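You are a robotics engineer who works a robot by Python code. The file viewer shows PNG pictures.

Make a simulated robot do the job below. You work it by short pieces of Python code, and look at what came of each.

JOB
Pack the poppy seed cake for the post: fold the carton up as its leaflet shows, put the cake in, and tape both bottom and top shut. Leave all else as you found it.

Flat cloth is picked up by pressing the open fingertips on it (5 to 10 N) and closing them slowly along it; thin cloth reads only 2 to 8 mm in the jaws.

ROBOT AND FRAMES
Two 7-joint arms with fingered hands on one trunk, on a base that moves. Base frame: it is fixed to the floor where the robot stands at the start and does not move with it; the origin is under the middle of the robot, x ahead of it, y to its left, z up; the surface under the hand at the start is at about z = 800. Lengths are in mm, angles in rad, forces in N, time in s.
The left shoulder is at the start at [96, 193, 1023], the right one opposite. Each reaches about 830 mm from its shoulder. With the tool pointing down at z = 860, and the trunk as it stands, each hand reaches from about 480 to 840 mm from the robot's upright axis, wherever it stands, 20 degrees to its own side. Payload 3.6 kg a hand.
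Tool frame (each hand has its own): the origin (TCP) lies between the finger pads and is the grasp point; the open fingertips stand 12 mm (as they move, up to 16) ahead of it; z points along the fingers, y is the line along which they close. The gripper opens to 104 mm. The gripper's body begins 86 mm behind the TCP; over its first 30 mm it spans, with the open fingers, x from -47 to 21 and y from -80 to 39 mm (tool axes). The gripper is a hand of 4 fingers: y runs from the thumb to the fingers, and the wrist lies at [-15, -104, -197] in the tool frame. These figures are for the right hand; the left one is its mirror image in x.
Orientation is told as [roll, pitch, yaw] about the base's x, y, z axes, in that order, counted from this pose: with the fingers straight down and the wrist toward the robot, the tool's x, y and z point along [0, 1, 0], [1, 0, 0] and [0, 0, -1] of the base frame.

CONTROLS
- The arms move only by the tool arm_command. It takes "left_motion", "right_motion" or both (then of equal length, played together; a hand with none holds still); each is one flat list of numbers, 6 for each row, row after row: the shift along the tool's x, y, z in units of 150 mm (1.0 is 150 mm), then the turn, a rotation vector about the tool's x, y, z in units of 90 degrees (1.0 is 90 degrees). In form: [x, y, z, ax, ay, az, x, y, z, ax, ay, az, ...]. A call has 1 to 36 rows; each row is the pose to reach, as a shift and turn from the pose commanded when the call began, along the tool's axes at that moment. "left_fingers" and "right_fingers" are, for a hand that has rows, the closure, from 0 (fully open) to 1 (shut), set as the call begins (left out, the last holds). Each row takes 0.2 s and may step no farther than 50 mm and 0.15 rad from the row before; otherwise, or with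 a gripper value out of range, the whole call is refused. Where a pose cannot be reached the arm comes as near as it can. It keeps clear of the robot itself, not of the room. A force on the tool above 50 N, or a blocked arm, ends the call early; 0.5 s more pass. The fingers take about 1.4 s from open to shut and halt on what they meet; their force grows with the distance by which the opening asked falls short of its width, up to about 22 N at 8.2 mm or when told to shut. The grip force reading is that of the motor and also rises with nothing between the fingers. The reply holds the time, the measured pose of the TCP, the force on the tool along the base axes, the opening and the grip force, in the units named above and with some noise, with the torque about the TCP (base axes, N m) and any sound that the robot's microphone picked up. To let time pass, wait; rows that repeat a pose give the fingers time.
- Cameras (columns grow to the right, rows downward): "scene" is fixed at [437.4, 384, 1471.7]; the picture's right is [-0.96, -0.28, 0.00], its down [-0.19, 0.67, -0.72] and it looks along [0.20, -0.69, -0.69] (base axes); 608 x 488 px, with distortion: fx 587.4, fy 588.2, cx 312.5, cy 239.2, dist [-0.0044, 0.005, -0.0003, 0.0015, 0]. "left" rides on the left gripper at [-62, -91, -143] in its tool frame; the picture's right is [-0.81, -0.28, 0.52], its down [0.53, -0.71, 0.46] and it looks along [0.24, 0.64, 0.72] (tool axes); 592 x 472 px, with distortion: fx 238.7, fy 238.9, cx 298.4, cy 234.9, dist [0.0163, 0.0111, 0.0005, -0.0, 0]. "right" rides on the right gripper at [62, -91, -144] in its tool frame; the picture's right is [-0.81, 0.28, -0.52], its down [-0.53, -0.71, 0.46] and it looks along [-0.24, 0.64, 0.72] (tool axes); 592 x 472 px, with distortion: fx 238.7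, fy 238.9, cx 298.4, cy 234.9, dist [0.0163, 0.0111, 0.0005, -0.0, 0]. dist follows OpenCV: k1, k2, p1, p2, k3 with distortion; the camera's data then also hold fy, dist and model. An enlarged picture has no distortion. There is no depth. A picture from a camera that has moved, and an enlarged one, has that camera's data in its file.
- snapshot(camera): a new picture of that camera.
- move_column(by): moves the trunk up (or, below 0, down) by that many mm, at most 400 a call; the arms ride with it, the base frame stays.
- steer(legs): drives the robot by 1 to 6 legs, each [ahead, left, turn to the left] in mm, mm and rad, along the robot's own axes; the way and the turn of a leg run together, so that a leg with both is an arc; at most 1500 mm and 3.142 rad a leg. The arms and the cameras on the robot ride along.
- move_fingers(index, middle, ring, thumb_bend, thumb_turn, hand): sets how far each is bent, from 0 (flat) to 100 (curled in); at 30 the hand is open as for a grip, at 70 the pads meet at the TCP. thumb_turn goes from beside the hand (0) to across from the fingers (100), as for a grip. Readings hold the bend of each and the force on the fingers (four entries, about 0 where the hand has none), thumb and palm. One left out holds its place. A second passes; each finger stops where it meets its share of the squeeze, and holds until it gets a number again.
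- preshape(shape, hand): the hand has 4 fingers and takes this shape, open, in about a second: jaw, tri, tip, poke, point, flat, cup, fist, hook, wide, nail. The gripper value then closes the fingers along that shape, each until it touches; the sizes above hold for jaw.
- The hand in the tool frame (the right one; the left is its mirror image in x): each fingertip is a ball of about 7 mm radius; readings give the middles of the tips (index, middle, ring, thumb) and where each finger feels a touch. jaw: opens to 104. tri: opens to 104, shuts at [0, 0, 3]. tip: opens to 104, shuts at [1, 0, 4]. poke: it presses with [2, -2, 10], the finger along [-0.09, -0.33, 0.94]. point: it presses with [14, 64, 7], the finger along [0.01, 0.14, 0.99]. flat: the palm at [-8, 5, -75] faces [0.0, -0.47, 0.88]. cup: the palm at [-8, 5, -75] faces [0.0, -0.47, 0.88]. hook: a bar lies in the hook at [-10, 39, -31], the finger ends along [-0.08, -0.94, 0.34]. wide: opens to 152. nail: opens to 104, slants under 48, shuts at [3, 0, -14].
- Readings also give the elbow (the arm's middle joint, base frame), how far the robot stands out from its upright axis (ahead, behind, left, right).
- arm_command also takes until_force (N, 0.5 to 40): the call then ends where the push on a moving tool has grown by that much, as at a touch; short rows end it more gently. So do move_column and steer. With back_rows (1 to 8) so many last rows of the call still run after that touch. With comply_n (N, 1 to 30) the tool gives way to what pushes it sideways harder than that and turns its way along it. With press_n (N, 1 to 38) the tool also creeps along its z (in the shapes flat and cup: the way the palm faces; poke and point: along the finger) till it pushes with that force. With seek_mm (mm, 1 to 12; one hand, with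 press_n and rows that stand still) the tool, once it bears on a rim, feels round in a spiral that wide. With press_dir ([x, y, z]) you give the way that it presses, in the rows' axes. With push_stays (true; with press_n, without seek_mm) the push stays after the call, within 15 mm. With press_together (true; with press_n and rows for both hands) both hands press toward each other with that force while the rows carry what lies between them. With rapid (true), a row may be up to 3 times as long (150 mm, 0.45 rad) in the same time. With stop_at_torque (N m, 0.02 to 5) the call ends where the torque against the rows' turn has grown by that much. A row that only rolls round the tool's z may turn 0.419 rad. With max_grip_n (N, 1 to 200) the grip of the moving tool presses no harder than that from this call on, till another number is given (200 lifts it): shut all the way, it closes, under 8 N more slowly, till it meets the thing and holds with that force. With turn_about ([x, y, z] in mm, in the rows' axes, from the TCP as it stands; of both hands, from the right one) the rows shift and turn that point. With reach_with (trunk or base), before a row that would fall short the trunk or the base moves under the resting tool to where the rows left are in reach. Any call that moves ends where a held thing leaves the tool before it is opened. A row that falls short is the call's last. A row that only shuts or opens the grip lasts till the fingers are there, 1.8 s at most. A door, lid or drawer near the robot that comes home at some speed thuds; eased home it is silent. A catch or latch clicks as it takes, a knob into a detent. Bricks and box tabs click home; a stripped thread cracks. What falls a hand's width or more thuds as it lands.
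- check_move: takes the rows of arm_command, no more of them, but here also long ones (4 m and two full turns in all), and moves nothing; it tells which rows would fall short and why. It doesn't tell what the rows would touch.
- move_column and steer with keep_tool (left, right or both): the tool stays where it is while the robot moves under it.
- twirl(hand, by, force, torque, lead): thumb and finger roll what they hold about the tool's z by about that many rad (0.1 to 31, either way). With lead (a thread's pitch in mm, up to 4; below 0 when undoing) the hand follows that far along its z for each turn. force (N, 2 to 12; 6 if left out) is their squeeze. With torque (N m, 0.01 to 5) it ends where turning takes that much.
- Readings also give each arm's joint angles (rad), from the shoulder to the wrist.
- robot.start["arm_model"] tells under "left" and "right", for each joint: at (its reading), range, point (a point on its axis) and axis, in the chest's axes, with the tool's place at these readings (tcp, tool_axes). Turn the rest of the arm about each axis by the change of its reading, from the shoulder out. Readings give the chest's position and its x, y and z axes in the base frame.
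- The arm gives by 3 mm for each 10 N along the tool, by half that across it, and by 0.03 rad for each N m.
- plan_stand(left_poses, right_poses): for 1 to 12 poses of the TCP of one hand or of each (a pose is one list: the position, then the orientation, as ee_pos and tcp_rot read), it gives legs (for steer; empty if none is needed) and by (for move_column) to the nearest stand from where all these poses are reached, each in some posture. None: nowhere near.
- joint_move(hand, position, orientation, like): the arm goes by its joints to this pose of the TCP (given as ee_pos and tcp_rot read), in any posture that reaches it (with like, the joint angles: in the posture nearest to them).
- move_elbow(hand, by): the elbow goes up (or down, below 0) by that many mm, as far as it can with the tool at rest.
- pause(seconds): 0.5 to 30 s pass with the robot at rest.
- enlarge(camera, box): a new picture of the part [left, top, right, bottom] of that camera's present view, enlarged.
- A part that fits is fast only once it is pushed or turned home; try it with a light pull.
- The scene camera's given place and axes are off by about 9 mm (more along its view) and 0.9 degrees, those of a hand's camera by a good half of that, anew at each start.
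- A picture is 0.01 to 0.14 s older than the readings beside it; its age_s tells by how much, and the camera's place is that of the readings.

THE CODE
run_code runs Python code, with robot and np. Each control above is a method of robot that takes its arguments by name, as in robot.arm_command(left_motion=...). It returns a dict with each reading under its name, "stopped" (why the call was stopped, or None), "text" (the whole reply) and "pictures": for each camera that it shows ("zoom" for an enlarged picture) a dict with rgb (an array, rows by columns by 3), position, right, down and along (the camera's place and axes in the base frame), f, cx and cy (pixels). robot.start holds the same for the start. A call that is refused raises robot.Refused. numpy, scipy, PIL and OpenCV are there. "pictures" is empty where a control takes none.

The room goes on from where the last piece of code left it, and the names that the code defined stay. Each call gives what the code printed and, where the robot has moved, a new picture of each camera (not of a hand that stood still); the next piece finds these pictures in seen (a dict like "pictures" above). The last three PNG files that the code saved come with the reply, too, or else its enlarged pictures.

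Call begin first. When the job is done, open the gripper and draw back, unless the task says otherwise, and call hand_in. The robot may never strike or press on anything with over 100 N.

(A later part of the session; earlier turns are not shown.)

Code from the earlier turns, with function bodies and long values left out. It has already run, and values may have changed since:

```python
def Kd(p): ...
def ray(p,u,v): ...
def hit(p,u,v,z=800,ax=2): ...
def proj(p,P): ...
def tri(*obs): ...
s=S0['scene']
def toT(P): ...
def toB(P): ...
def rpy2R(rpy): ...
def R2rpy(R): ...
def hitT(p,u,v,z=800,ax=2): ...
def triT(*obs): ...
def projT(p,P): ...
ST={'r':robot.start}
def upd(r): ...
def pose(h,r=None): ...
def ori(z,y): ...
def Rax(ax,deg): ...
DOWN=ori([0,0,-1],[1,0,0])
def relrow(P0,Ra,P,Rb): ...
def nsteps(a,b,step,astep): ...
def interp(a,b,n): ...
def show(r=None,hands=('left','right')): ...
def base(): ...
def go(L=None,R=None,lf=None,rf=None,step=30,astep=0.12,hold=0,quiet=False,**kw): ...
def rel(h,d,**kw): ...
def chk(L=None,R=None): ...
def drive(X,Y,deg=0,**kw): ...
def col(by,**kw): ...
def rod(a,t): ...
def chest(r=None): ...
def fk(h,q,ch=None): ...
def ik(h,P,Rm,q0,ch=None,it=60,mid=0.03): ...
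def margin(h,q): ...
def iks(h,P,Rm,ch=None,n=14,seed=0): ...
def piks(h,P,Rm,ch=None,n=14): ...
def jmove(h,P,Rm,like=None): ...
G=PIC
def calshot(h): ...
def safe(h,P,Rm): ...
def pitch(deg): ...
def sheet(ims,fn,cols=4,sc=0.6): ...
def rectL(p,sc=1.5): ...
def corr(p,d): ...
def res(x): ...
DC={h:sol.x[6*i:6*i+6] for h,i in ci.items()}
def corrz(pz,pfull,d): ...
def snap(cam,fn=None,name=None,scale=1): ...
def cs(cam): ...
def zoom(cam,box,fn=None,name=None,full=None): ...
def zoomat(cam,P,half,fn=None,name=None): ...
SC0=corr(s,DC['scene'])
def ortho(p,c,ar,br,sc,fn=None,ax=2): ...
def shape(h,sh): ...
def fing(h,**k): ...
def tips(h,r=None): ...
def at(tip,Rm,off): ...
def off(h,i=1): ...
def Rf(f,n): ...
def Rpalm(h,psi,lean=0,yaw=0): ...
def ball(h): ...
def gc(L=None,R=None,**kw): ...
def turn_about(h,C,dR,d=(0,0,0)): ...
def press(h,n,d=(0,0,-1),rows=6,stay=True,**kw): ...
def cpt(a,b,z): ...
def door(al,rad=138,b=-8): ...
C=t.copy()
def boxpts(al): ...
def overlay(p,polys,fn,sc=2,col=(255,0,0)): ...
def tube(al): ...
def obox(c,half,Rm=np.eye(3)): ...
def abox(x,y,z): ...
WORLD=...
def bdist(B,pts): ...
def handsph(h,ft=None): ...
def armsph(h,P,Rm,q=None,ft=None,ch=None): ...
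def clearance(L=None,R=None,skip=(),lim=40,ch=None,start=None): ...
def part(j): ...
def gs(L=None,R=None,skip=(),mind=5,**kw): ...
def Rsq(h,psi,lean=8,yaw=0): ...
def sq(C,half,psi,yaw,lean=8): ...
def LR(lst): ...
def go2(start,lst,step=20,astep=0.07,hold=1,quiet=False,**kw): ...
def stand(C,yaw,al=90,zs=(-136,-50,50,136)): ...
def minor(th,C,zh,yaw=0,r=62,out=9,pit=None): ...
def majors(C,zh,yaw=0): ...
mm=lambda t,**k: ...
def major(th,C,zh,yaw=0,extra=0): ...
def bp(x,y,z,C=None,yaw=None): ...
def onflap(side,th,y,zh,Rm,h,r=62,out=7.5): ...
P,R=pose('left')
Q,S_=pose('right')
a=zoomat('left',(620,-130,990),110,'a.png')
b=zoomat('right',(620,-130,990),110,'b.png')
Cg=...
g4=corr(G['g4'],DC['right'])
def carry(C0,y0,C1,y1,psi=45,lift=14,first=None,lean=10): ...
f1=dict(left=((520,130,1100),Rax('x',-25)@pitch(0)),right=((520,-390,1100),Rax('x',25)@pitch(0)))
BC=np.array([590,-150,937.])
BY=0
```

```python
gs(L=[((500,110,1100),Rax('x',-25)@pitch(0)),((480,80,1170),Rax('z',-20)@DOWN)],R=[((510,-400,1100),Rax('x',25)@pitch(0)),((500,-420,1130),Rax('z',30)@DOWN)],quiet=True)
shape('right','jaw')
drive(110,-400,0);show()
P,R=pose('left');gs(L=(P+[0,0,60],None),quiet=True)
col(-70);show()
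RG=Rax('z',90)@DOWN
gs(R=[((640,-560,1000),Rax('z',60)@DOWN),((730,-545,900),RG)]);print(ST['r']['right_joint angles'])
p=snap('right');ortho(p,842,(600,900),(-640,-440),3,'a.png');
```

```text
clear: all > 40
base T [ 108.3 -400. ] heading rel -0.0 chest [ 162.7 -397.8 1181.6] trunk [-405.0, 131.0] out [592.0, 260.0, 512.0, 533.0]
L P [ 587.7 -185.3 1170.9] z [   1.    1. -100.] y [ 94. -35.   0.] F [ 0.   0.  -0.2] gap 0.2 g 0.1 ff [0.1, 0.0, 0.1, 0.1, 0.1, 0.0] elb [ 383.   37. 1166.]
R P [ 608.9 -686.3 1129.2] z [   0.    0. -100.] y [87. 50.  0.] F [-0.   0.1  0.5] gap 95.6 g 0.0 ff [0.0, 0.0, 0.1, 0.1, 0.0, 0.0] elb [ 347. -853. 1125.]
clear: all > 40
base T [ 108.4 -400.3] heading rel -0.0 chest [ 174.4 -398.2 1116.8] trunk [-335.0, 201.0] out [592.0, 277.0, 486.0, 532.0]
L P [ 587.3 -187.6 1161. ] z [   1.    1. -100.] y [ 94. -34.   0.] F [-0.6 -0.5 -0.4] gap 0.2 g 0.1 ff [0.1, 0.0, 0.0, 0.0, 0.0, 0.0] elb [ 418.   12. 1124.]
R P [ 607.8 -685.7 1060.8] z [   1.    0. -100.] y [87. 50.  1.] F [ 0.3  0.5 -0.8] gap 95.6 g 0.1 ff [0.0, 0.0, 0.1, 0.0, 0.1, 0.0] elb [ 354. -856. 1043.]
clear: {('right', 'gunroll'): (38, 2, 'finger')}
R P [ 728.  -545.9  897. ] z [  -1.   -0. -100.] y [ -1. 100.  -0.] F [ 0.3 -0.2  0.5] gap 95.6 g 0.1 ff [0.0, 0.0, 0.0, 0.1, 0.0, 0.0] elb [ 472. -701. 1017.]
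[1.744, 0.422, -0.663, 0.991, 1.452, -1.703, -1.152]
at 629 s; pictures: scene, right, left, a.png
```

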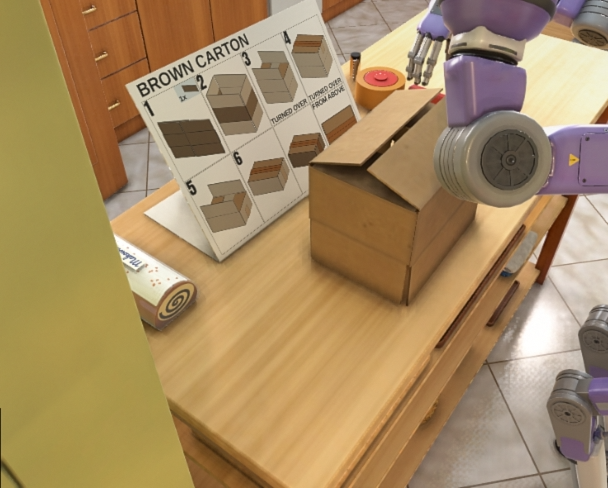

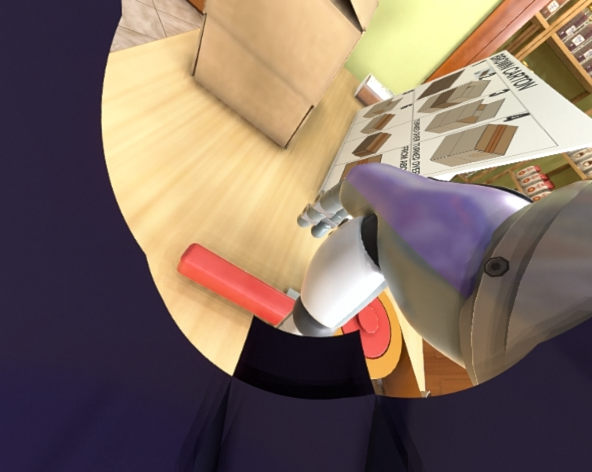

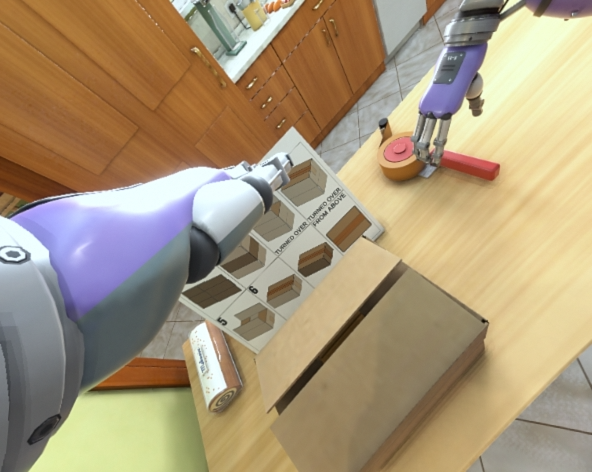

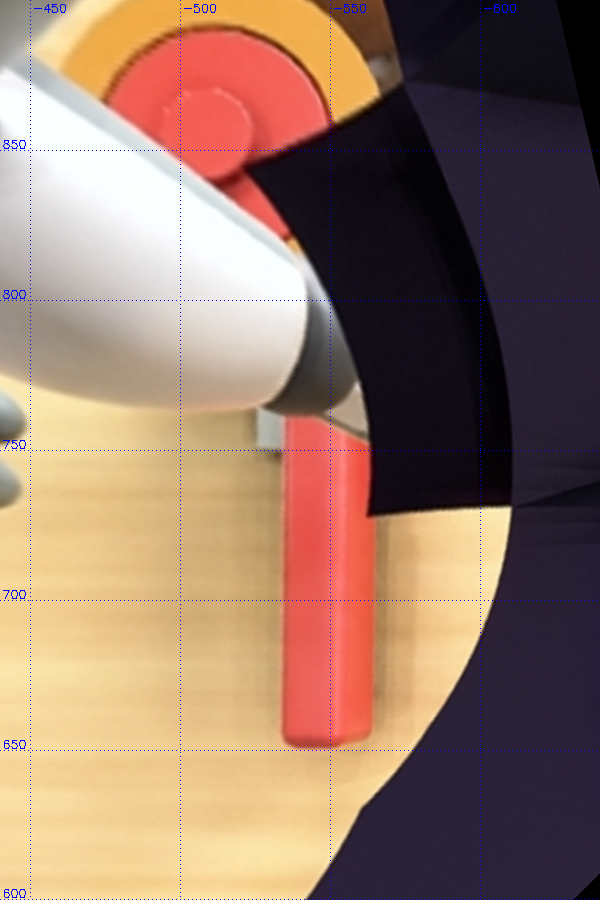

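```python
gc(R=((728,-545,829),RG),step=8,hold=2)
r=go(R=[(None,None)],rf=1.0,hold=8);print(tips('right'),r['right_moment']);GHOME=pose('right')
r=rel('right',(0,0,6),step=2,hold=5);print(toT(r['right_moment']).round(2).tolist())
zoomat('left',(800,-545,830),70,'a.png');
```

```text
R P [ 730.3 -544.7  829.3] z [   0.    0. -100.] y [  0. 100.   0.] F [-0.2  0.5 -0.1] gap 95.6 g 0.1 ff [0.1, 0.1, 0.0, 0.0, 0.0, 0.1] elb [ 462. -697.  991.]
R P [ 729.8 -544.1  829. ] z [   0.   -0. -100.] y [  0. 100.  -0.] F [-0.6 -0.6 -0.5] gap 17.0 g 21.9 ff [11.4, 5.9, 3.8, 0.0, 21.1, 0.0] elb [ 459. -699.  988.]
[[ 724.3 -530.2  825.7]
 [ 740.9 -529.1  826.3]
 [ 757.8 -528.9  829.5]
 [ 730.3 -560.8  825.9]] [0.03, 0.0, 0.07]
R P [ 731.2 -545.7  836.2] z [   0.   -0. -100.] y [  0. 100.  -0.] F [ 1.   0.4 -2.3] gap 16.8 g 22.1 ff [11.7, 6.1, 3.5, 0.0, 20.8, 0.1] elb [ 461. -700.  988.]
[-0.1, 0.09, 0.04]
at 640 s; pictures: scene, right, a.png
```

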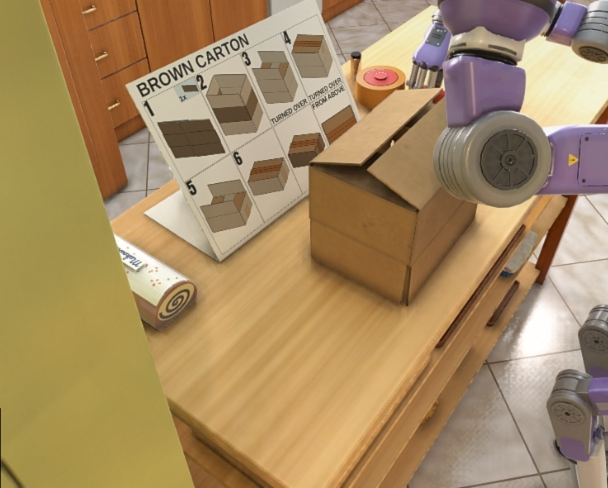

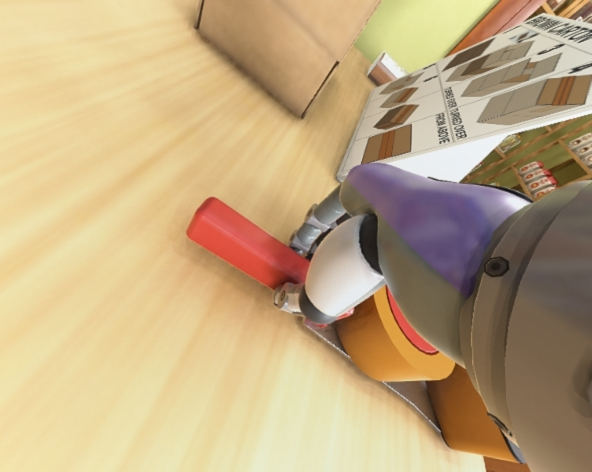

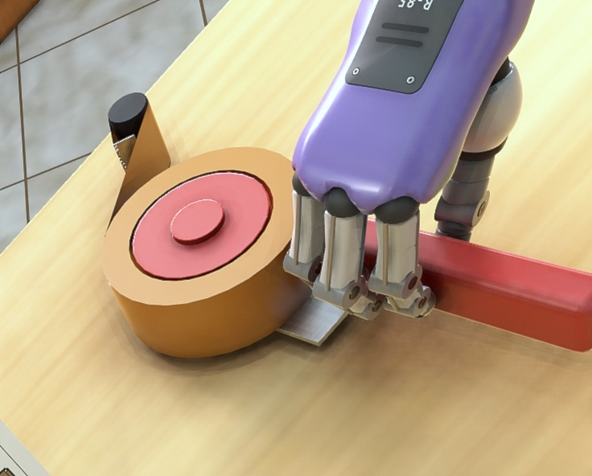

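```python
rel('right',(0,0,-6),step=2,hold=1)
gc(R=((600,-520,829.5),RG),step=7,hold=1)
drive(-50,-400,0,keep_tool='right');show()
gc(R=((401,-500,829.5),RG),step=7,hold=3)
zoomat('left',(480,-500,830),90,'a.png');
```

```text
R P [ 730.8 -544.3  829.7] z [   0.    0. -100.] y [  1. 100.   0.] F [-0.6  0.3 -2.1] gap 16.1 g 22.2 ff [11.3, 5.1, 3.5, 0.0, 20.0, 0.1] elb [ 463. -698.  986.]
R P [ 599.  -520.7  829.2] z [   0.   -0. -100.] y [ -0. 100.  -0.] F [1.5 1.2 2.4] gap 16.0 g 21.7 ff [12.0, 5.4, 3.2, 0.0, 20.1, 0.1] elb [ 385. -770.  929.]
base T [ -48.6 -397.1] heading rel 0.0 chest [  16.  -399.3 1112.4] trunk [-334.0, 202.0] out [704.0, 277.0, 486.0, 341.0]
L P [ 428.7 -187.3 1159.9] z [   1.    1. -100.] y [ 94. -34.   0.] F [-0.2  0.2 -0.6] gap 0.2 g 0.0 ff [0.0, 0.1, 0.0, 0.0, 0.0, 0.0] elb [ 260.   10. 1120.]
R P [ 597.9 -521.3  829.2] z [  -0.   -0. -100.] y [ -0. 100.  -0.] F [2.3 0.2 2.4] gap 15.4 g 21.9 ff [11.9, 5.9, 3.3, 0.0, 20.7, 0.0] elb [ 325. -657. 1011.]
R P [ 401.9 -499.7  828.8] z [  -0.   -0. -100.] y [ -0. 100.  -0.] F [-0.4 -1.1  0.2] gap 15.4 g 22.1 ff [12.1, 5.1, 2.2, 0.0, 19.7, 0.0] elb [ 206. -772.  917.]
at 656 s; pictures: scene, right, left, a.png
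```

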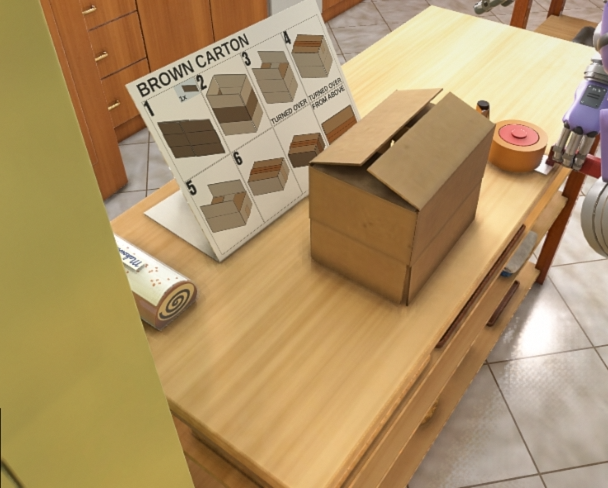

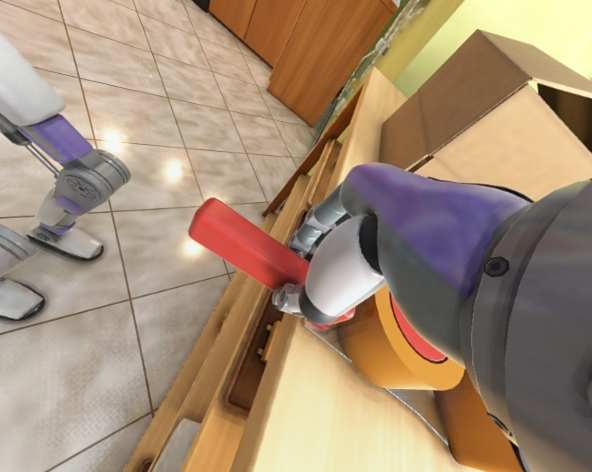

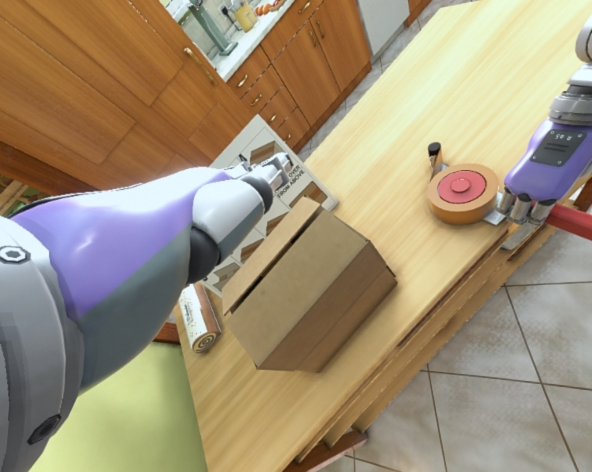

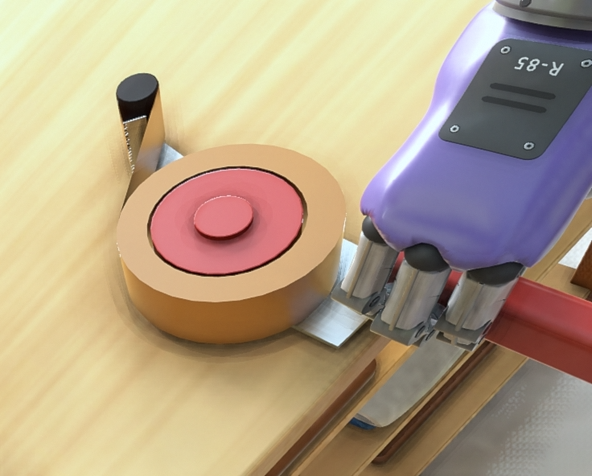

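```python
r=go(R=[(None,None)],rf=0.3,hold=6)
gc(R=[((402,-500,900),RG),((450,-640,1010),Rax('z',45)@DOWN)],step=14,quiet=True)
a=zoomat('left',(470,-490,830),110,'a.png');b=zoomat('right',(470,-490,830),150,'b.png')
ortho(a,855,(310,650),(-600,-400),2.5,'c.png');
```

```text
R P [ 401.3 -499.6  827.8] z [  -0.   -0. -100.] y [ -0. 100.  -0.] F [ 0.4 -0.4 -0.3] gap 74.5 g 0.0 ff [0.1, 0.1, 0.0, 0.0, 0.0, 0.0] elb [ 210. -770.  918.]
at 663 s; pictures: scene, right, a.png, b.png, c.png
```

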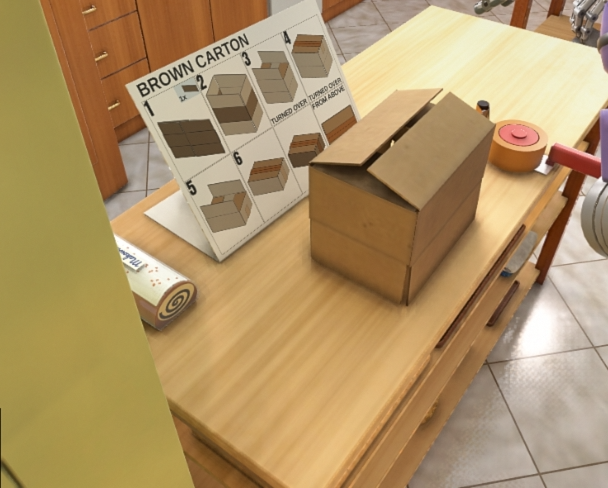

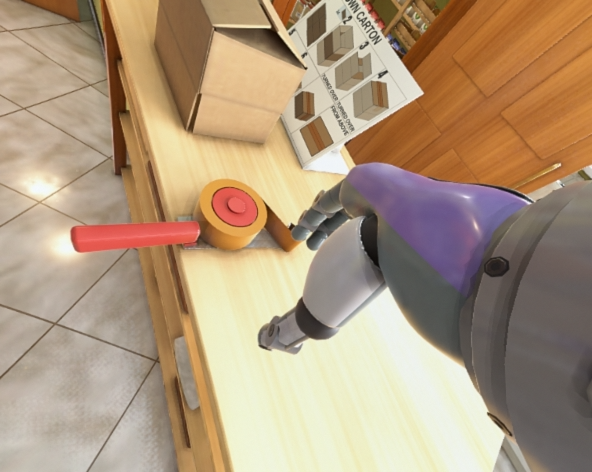

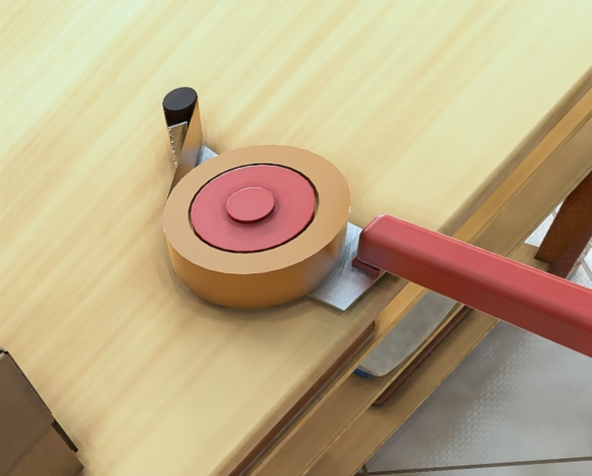

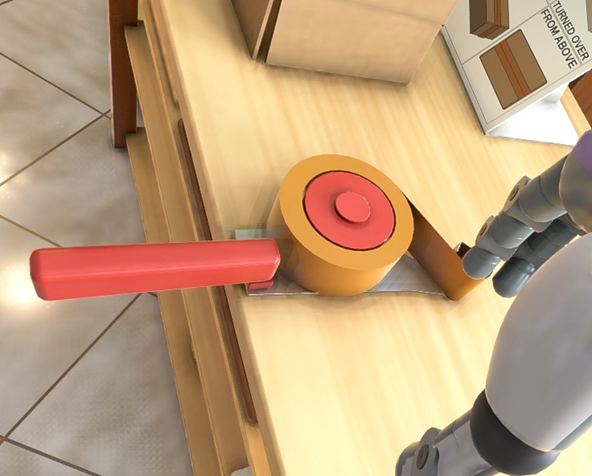

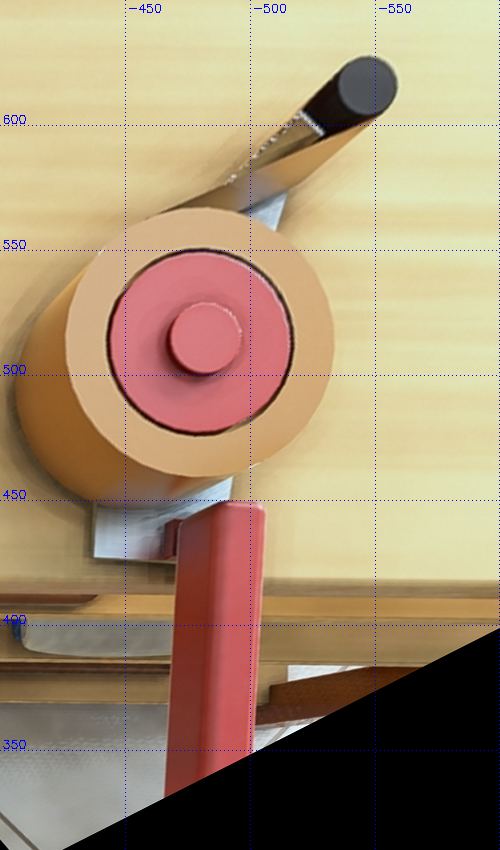

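```python
c1=corr(G['g1'],DC['right']);c2=corr(G['g2'],DC['right']);c3=corr(G['g3r'],DC['right'])
print('rail end',triT((c2,413,375),(c3,385,375),(c1,429,395)),'board corner',triT((c2,445,382),(c3,414,383),(c1,453,405)))
print('scene chair',hitT(SC0,519,25,450),hitT(SC0,519,25,800),hitT(SC0,560,20,450))
def gunpose(roller_xy,yaw): return np.array([*roller_xy,828.5]),Rax('z',yaw)
GP=gunpose((615.5,-547),-3)
def gunsph():
    S=[[0,0,w,12] for w in (-16,0,16)]+[[-105+28*np.cos(t),61+28*np.sin(t),0,29] for t in np.linspace(0,6.28,8,endpoint=False)]+[[u,35,0,16] for u in np.linspace(-178,-281,6)]
    return np.array(S,float)
def gunlines():
    t=np.linspace(0,2*np.pi,25);L=[]
    for w in (-24.5,26.5):
        L.append(np.c_[11.7*np.cos(t),11.7*np.sin(t),np.full(25,w)]);L.append(np.c_[-105+53.5*np.cos(t),61+53.5*np.sin(t),np.full(25,w)])
    for w in (-14.5,14.5):L.append(np.array([[-164,24,w],[-164,46,w],[-295,46,w],[-295,24,w],[-164,24,w]]))
    L.append(np.array([[-12,24.8,-25],[-12,24.8,25]]));return L
def gunpolys(GP): return [GP[0]+l@GP[1].T for l in gunlines()]
overlay(b,gunpolys(GP),'a.png',1.5);overlay(a,gunpolys(GP),'b.png',1.5)
for k in ('gunroll','gunhandle'):WORLD.pop(k)
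WORLD['gunroll']=obox(GP[0]+GP[1]@[-73,51,0],(86,64,30),GP[1]);WORLD['gunhandle']=obox(GP[0]+GP[1]@[-230,35,0],(66,11,15),GP[1])
RP=GP[1]@Rf([0,0,-1],[0,-1,0]);HC=np.array([0,-0.6,-64.4])
PG=GP[0]+GP[1]@[-206,35,0]-RP@HC;print(PG,RP[:,0])
```

```text
rail end (array([  965.3, -1904.6,   187.8]), [29.1, 4.7, 24.8]) board corner (array([  991.2, -2099.3,   222. ]), [2.7, 1.2, 2.8])
scene chair [  973.8 -1909.6   450. ] [  735.6 -1082.3   800. ] [  853.1 -2057.3   450. ]
[ 408.7 -557.8  797.7] [-1.   0.1  0. ]
at 663 s; pictures: a.png, b.png
```

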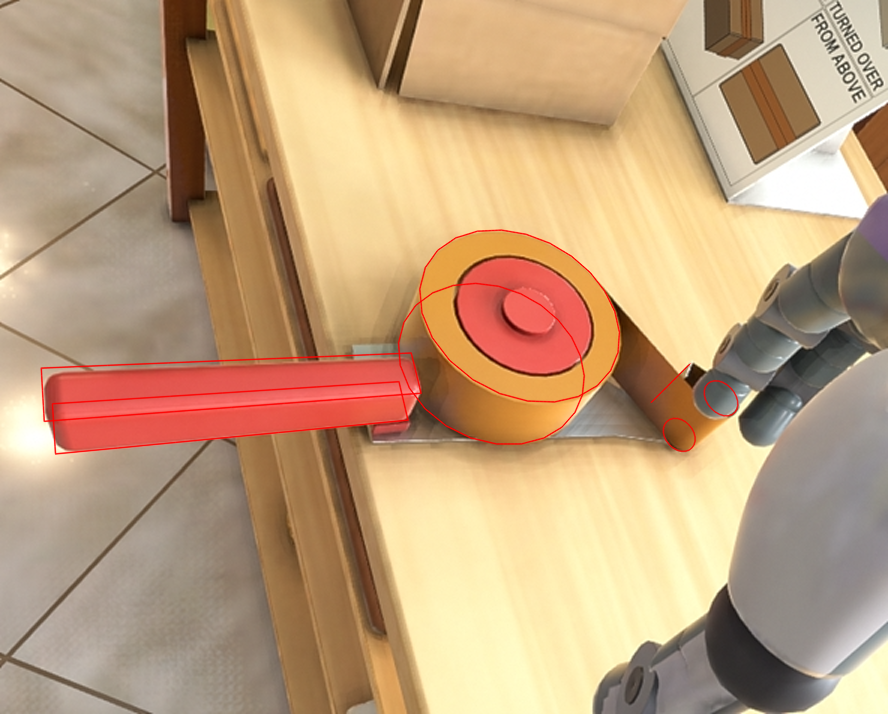

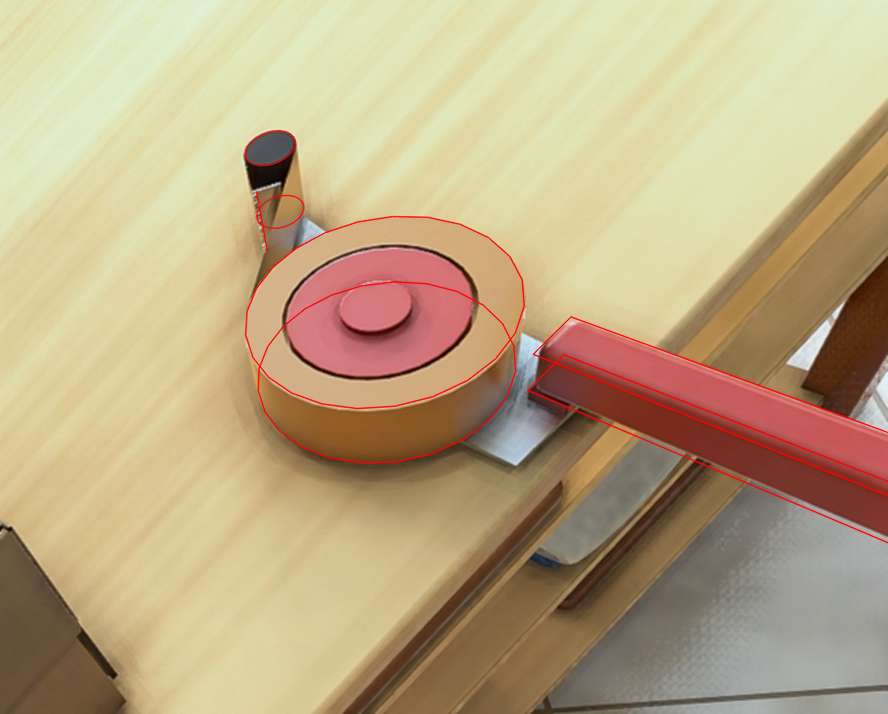

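```python
shape('left','jaw')
drive(-70,-590,0);show()
fing('left',thumb_bend=8,thumb_turn=100);print(ST['r']['left_fingertips'])
PG=GP[0]+GP[1]@[-209,35,0]-RP@HC
zt=RP[:,2]
w=[((420,-400,1080),Rax('x',-30)@pitch(-10)),(PG-zt*105+[-15,0,90],RP),(PG-zt*105+[-8,0,0],RP)]
clearance(L=w+[(PG-zt*60,RP),(PG,RP)])
piks('left',PG,RP)
gs(L=w,mind=0);print(ST['r']['left_joint angles'])
zoomat('right',(410,-490,830),110,'a.png');zoomat('scene',(410,-490,830),70,'b.png');
```

```text
base T [ -67.1 -591.2] heading rel 0.5 chest [  -3.6 -590.1 1114.1] trunk [-334.0, 202.0] out [570.0, 277.0, 486.0, 515.0]
L P [ 407.4 -376.7 1159.5] z [   0.    1. -100.] y [ 94. -34.   0.] F [ 0.1  0.5 -0.2] gap 103.8 g 0.0 ff [0.0, 0.0, 0.0, 0.0, 0.0, 0.1] elb [ 237. -182. 1123.]
R P [ 429.4 -830.4 1011.8] z [  -0.    1. -100.] y [71. 70.  0.] F [ 0.1 -0.2  0.5] gap 74.5 g 0.0 ff [0.0, 0.0, 0.1, 0.1, 0.0, 0.0] elb [  189. -1026.  1011.]
[[-5.8, 58.8, 2.5], [11.3, 59.3, 4.4], [27.7, 60.1, -0.5], [-1.2, -76.6, -6.0]]
clear: {('left', 'table'): (1, 4, 'finger'), ('left', 'gunroll'): (24, 5, 'thumb'), ('left', 'gunhandle'): (-14, 5, 'palm')}
left [1.57, 0.76, -1.23, 1.86, -1.72, 1.27, -0.64] m 0.65 elb [ 223. -201.  979.] wr [ 397. -432.  983.]
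left [1.35, 0.67, -0.93, 1.86, 1.3, -1.47, 2.46] m 0.54 elb [ 206. -221.  931.] wr [ 397. -432.  983.]
left [1.89, 0.79, -1.64, 1.86, 1.58, -1.02, 2.52] m 0.48 elb [ 243. -194. 1042.] wr [ 397. -432.  983.]
left [-0.81, 2.48, 0.92, 1.86, -1.24, 0.65, -0.71] m 0.09 elb [ 269. -221. 1134.] wr [ 397. -432.  983.]
clear: {('left', 'table'): (9, 3, 'finger')}
L P [ 400.9 -467.5  848. ] z [ -5. -88. -47.] y [  3.  47. -88.] F [-0.2  0.2  0. ] gap 119.7 g 0.2 ff [0.1, 0.0, 0.0, 0.1, 0.0, 0.0] elb [ 175. -156.  993.]
[1.457, 0.953, -0.927, 1.911, 1.555, -1.449, 2.321]
at 673 s; pictures: scene, right, left, a.png, b.png
```

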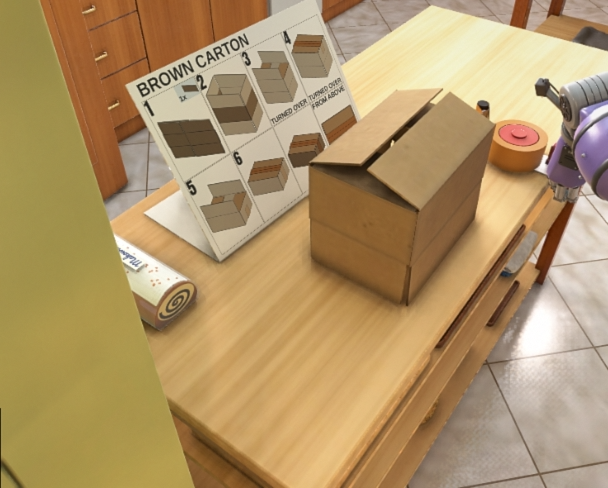

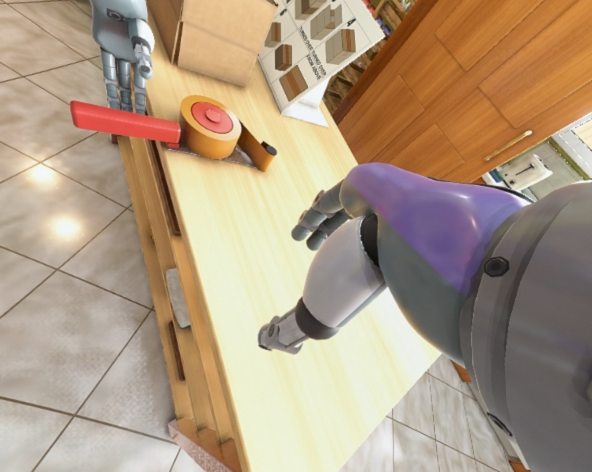

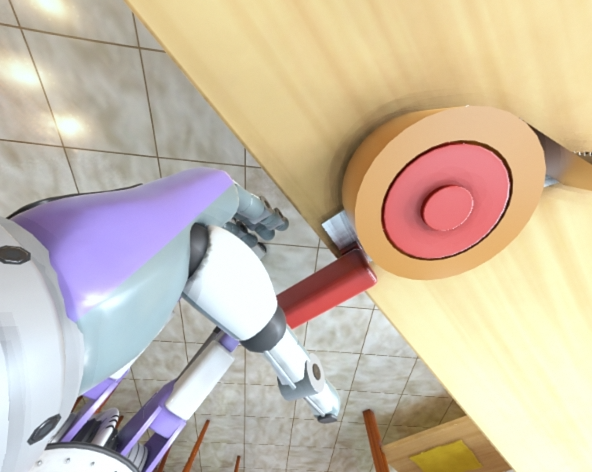

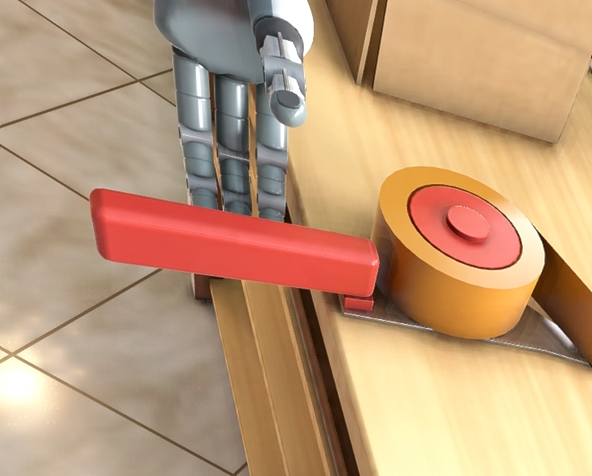

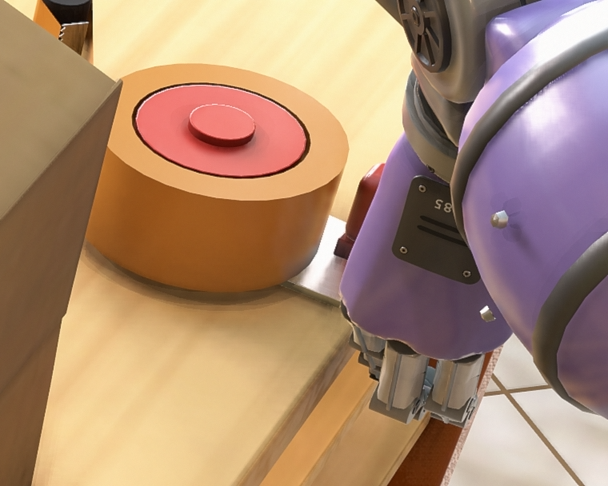

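```python
r=go(L=(PG-zt*20+[-2,0,0],RP),step=5,hold=2,until_force=2.5)
a=zoomat('right',(410,-500,830),70,'a.png');overlay(a,gunpolys(GP),'a.png',1.3)
r=go(L=(PG-zt*4,RP),step=1.5,hold=2,until_force=1.5)
b=zoomat('right',(440,-500,830),110);overlay(b,gunpolys(GP),'b.png',1.3);
```

```text
L P [ 407.9 -540.3  806.9] z [ -5. -88. -47.] y [  3.  47. -88.] F [-0.1  0.1  0.8] gap 119.6 g 0.0 ff [0.3, 0.0, 0.1, 0.1, 0.0, 0.1] elb [ 205. -202.  957.]
L P [ 405.8 -552.3  799.9] z [ -4. -88. -47.] y [  2.  47. -88.] F [-0.3 -0.3  0.5] gap 119.6 g 0.1 ff [0.0, 0.1, 0.0, 0.0, 0.0, 0.1] elb [ 211. -209.  952.]
at 679 s; pictures: scene, left, a.png, b.png
```

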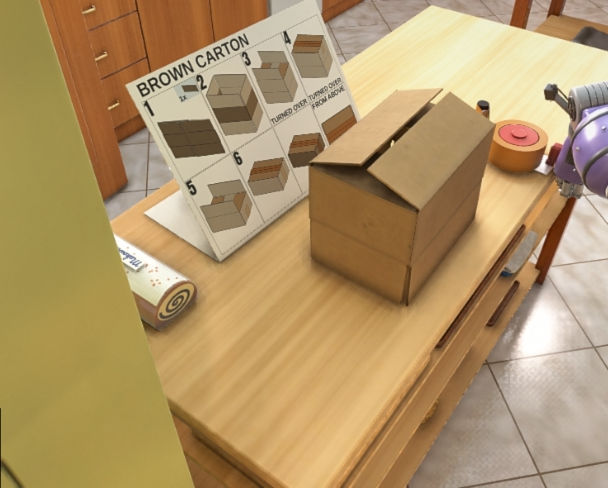

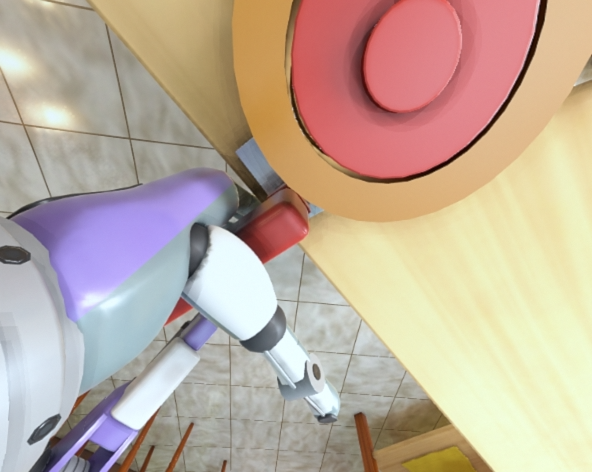

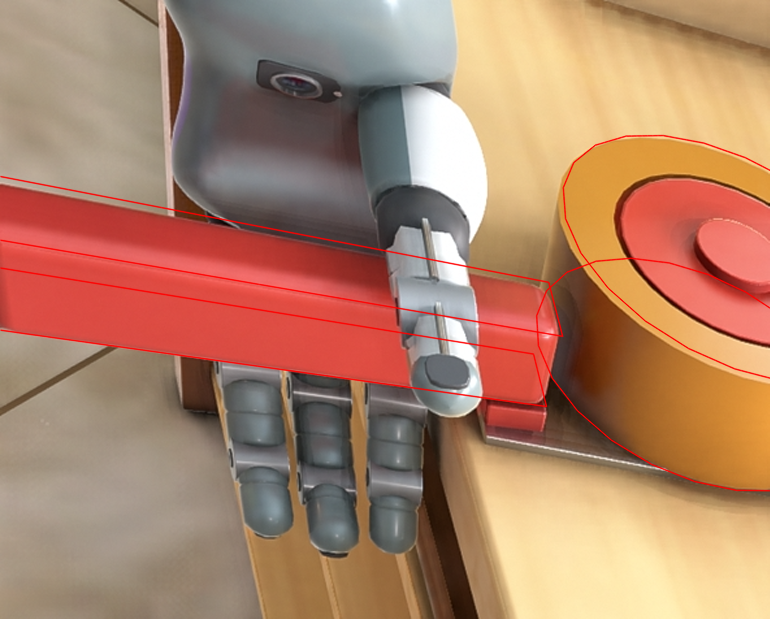

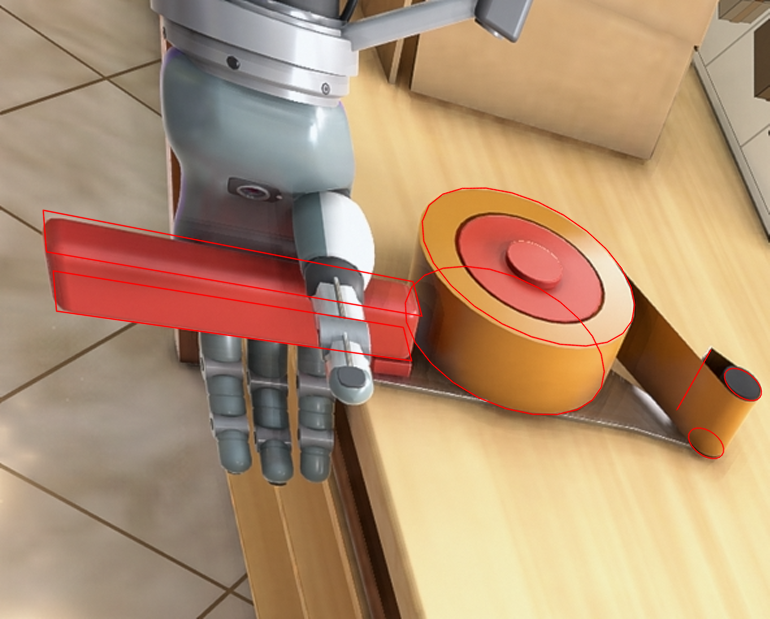

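```python
import inspect
np.set_printoptions(precision=3,suppress=True)
print(RP)
p=snap('right','a.png',scale=2)
z=zoomat('right',np.array([400,-520,828.]),90,'b.png')
p2=snap('left','c.png',scale=2)
print(tips('left'))
np.set_printoptions(precision=1,suppress=True)
```

```text
[[-0.999  0.025 -0.046]
 [ 0.052  0.469 -0.882]
 [ 0.    -0.883 -0.47 ]]
[[ 412.687 -528.846  747.613]
 [ 395.51  -527.914  745.441]
 [ 379.345 -522.46   747.041]
 [ 405.612 -582.819  870.407]]
at 679 s; pictures: a.png, b.png, c.png
```

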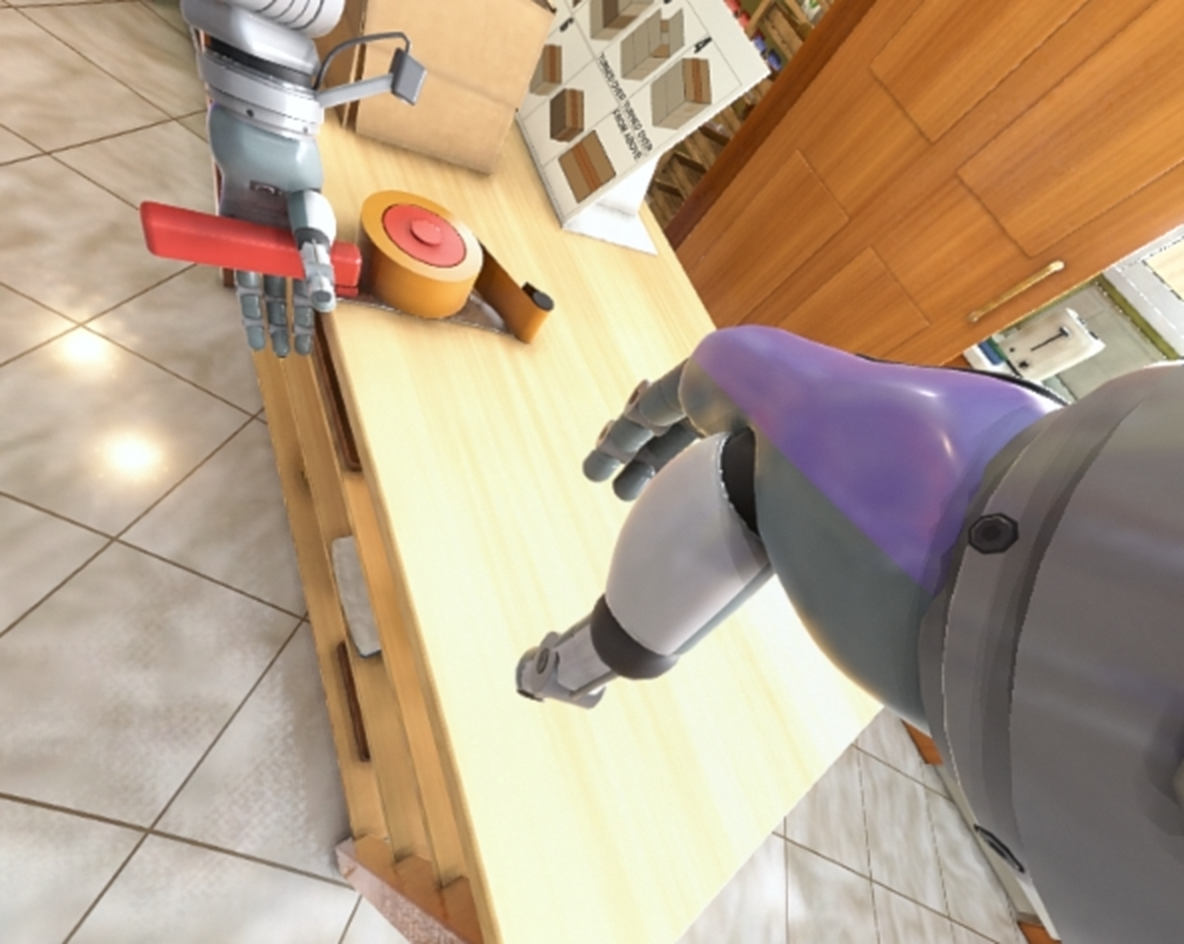

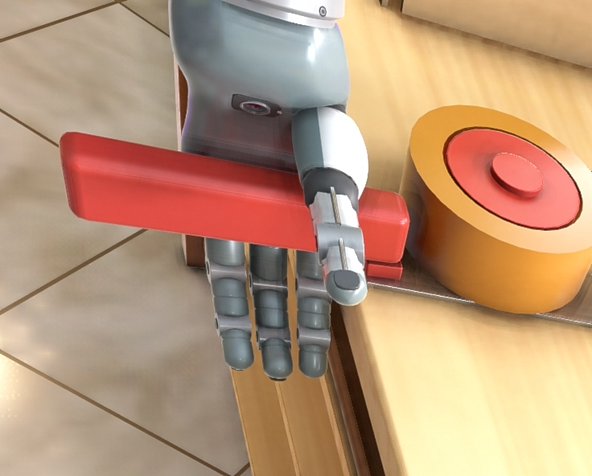

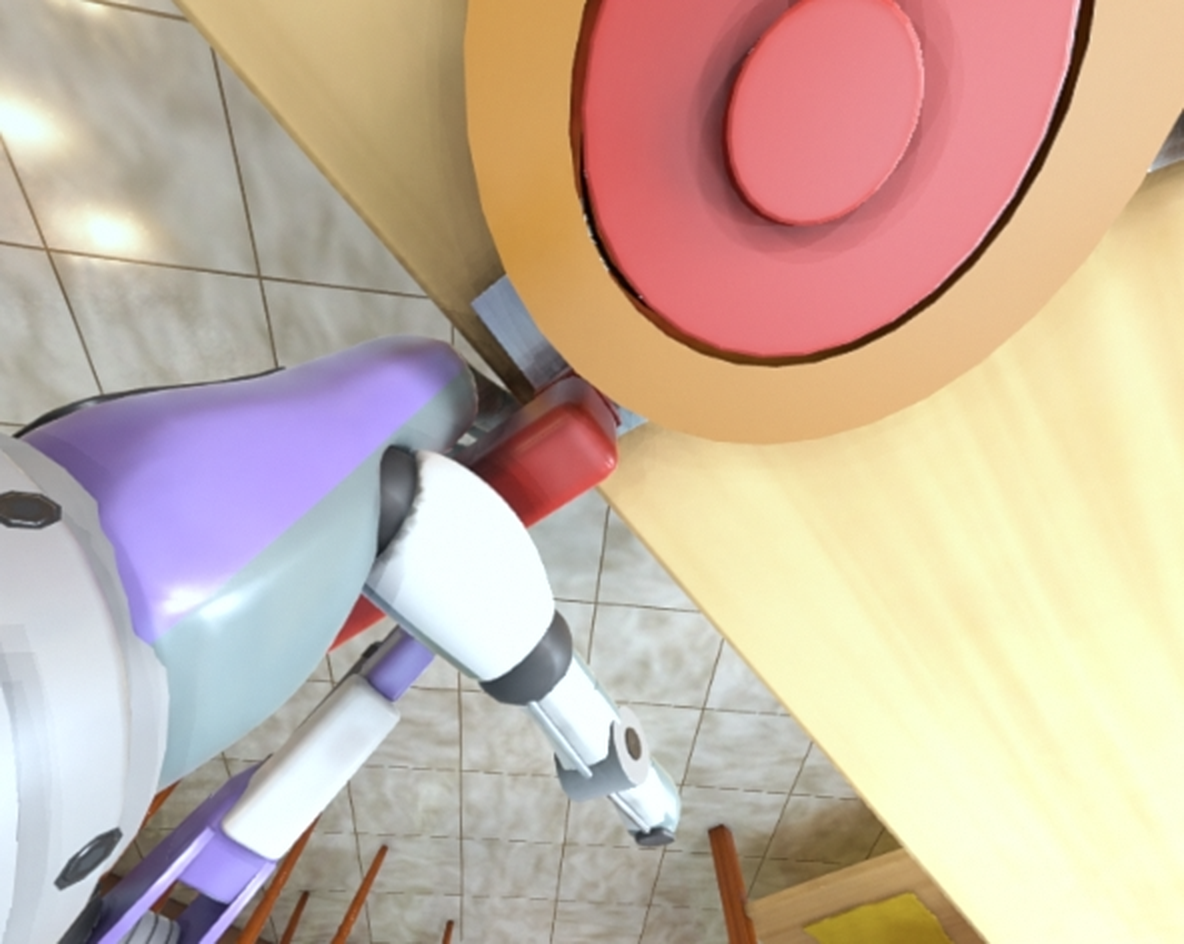

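```python
def fst(h='left'):
    r=ST['r']
    print(h,'bend',r[h+'_bend'],'ff',r[h+'_finger forces'],'F',r[h+'_force'],'M',r[h+'_moment'],'t',r['time'])
    print('   tips',r[h+'_fingertips'], [ (k,r[k]) for k in r if 'touch' in k])
r=upd(robot.move_fingers(index=60,middle=60,ring=60,hand='left')); 
fst()
r=upd(robot.pause(seconds=0.7)); fst()
z=zoomat('right',np.array([400,-520,828.]),90,'a.png')
```

```text
left bend [46.0, 58.0, 59.0, 0.0, 96.0] ff [0.0, 0.1, 0.0, 0.0, 0.0, 0.0] F [0.2, 0.2, 0.7] M [0.0, -0.01, 0.0] t 680.6
   tips [[-6.3, 34.4, 8.1], [11.4, 23.5, 3.4], [28.2, 22.7, 1.0], [-1.2, -76.6, -6.0]] []
left bend [48.0, 60.0, 60.0, 0.0, 96.0] ff [0.0, 0.0, 0.0, 0.1, 0.0, 0.0] F [-0.2, 0.2, 0.8] M [-0.02, 0.0, 0.01] t 681.3
   tips [[-7.5, 32.0, 8.1], [11.2, 19.9, 4.1], [28.2, 20.5, 0.1], [-1.2, -76.6, -6.0]] []
at 681 s; pictures: scene, left, a.png
```

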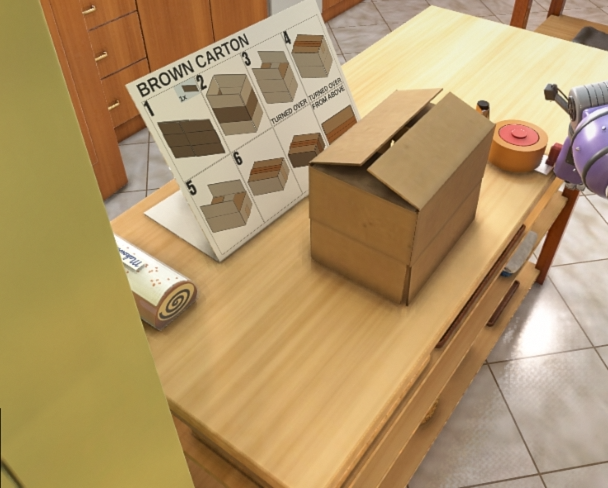

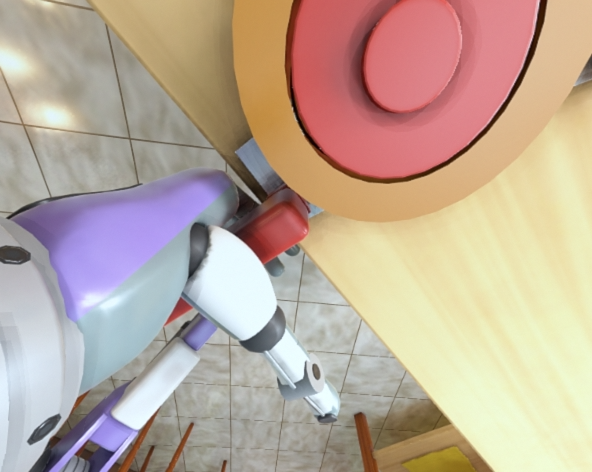

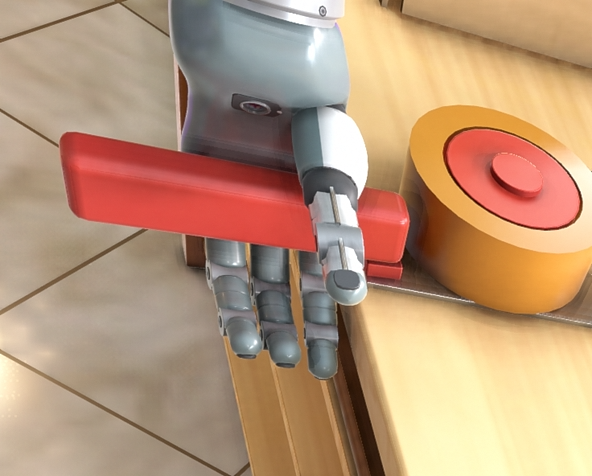

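```python
r=upd(robot.move_fingers(index=85,middle=85,ring=85,hand='left')); 
fst()
r=upd(robot.pause(seconds=1.0)); fst()
z=zoomat('right',np.array([400,-520,828.]),90,'a.png')
```

```text
left bend [73.0, 80.0, 80.0, 0.0, 97.0] ff [0.5, 0.0, 0.0, 0.0, 0.0, 0.1] F [-0.9, -0.3, 0.1] M [-0.02, 0.01, -0.01] t 682.5
   tips [[-6.5, -0.1, -0.2], [8.6, -11.7, -16.0], [23.6, -12.8, -19.2], [-1.2, -76.6, -6.0]] [('left_touch', [[-9.6, 18.0, -60.7], None, None, None])]
left bend [77.0, 85.0, 85.0, 3.0, 98.0] ff [1.0, 0.1, 0.0, 0.0, 0.1, 0.0] F [-0.3, -0.6, -0.1] M [-0.06, 0.07, 0.05] t 683.5
   tips [[-5.1, -8.1, -6.3], [10.7, -13.6, -28.1], [23.9, -16.1, -32.1], [-1.2, -76.6, -6.0]] [('left_touch', [[-5.6, 19.1, -57.1], None, None, None])]
at 683 s; pictures: scene, left, a.png
```

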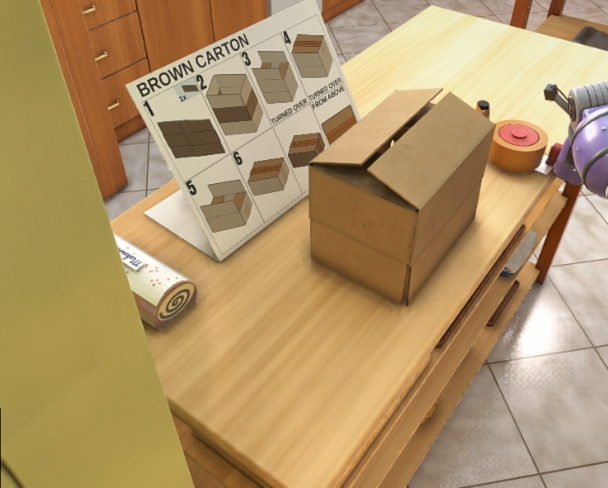

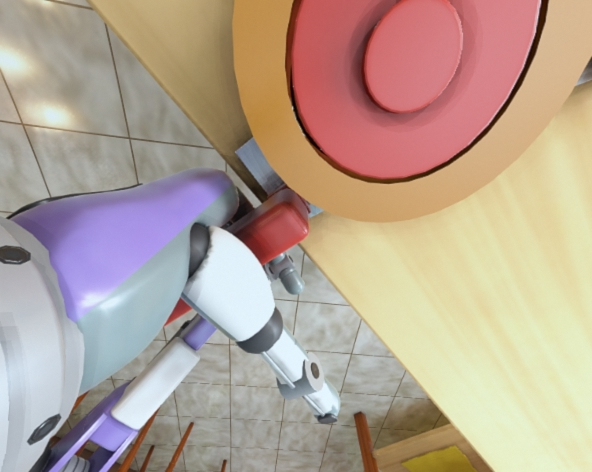

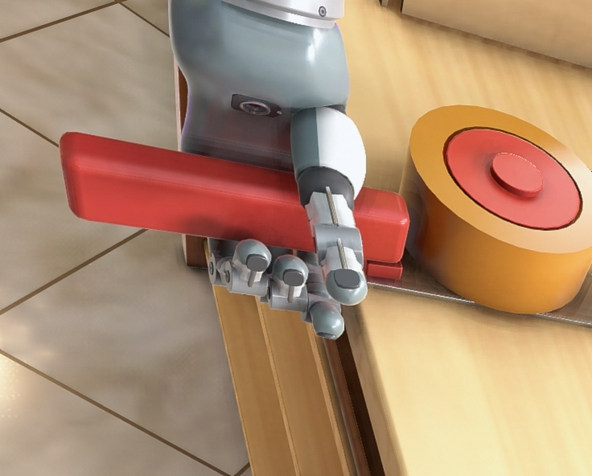

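```python
r=upd(robot.move_fingers(index=100,middle=100,ring=100,hand='left')); 
fst()
r=upd(robot.pause(seconds=1.0)); fst()
z=zoomat('right',np.array([400,-520,828.]),90,'a.png')
```

```text
left bend [78.0, 94.0, 96.0, 3.0, 98.0] ff [0.1, 0.1, 2.5, 0.0, 0.0, 0.0] F [1.1, 0.4, -1.0] M [-0.05, 0.0, -0.04] t 684.7
   tips [[-5.1, -11.1, -9.8], [10.5, -15.7, -46.8], [24.1, -22.6, -55.4], [-1.2, -76.6, -6.0]] [('left_touch', [None, None, [28.5, 16.9, -67.1], None])]
left bend [78.0, 98.0, 96.0, 3.0, 98.0] ff [0.0, 3.1, 3.1, 0.1, 0.0, 0.4] F [-0.1, 0.4, -1.4] M [-0.12, 0.01, -0.06] t 685.7
   tips [[-5.1, -11.1, -9.8], [9.9, -11.4, -55.5], [23.9, -21.9, -57.2], [-1.2, -76.6, -6.0]] [('left_touch', [None, [9.2, -7.8, -59.5], [28.8, 18.1, -70.6], None])]
at 686 s; pictures: scene, a.png
```

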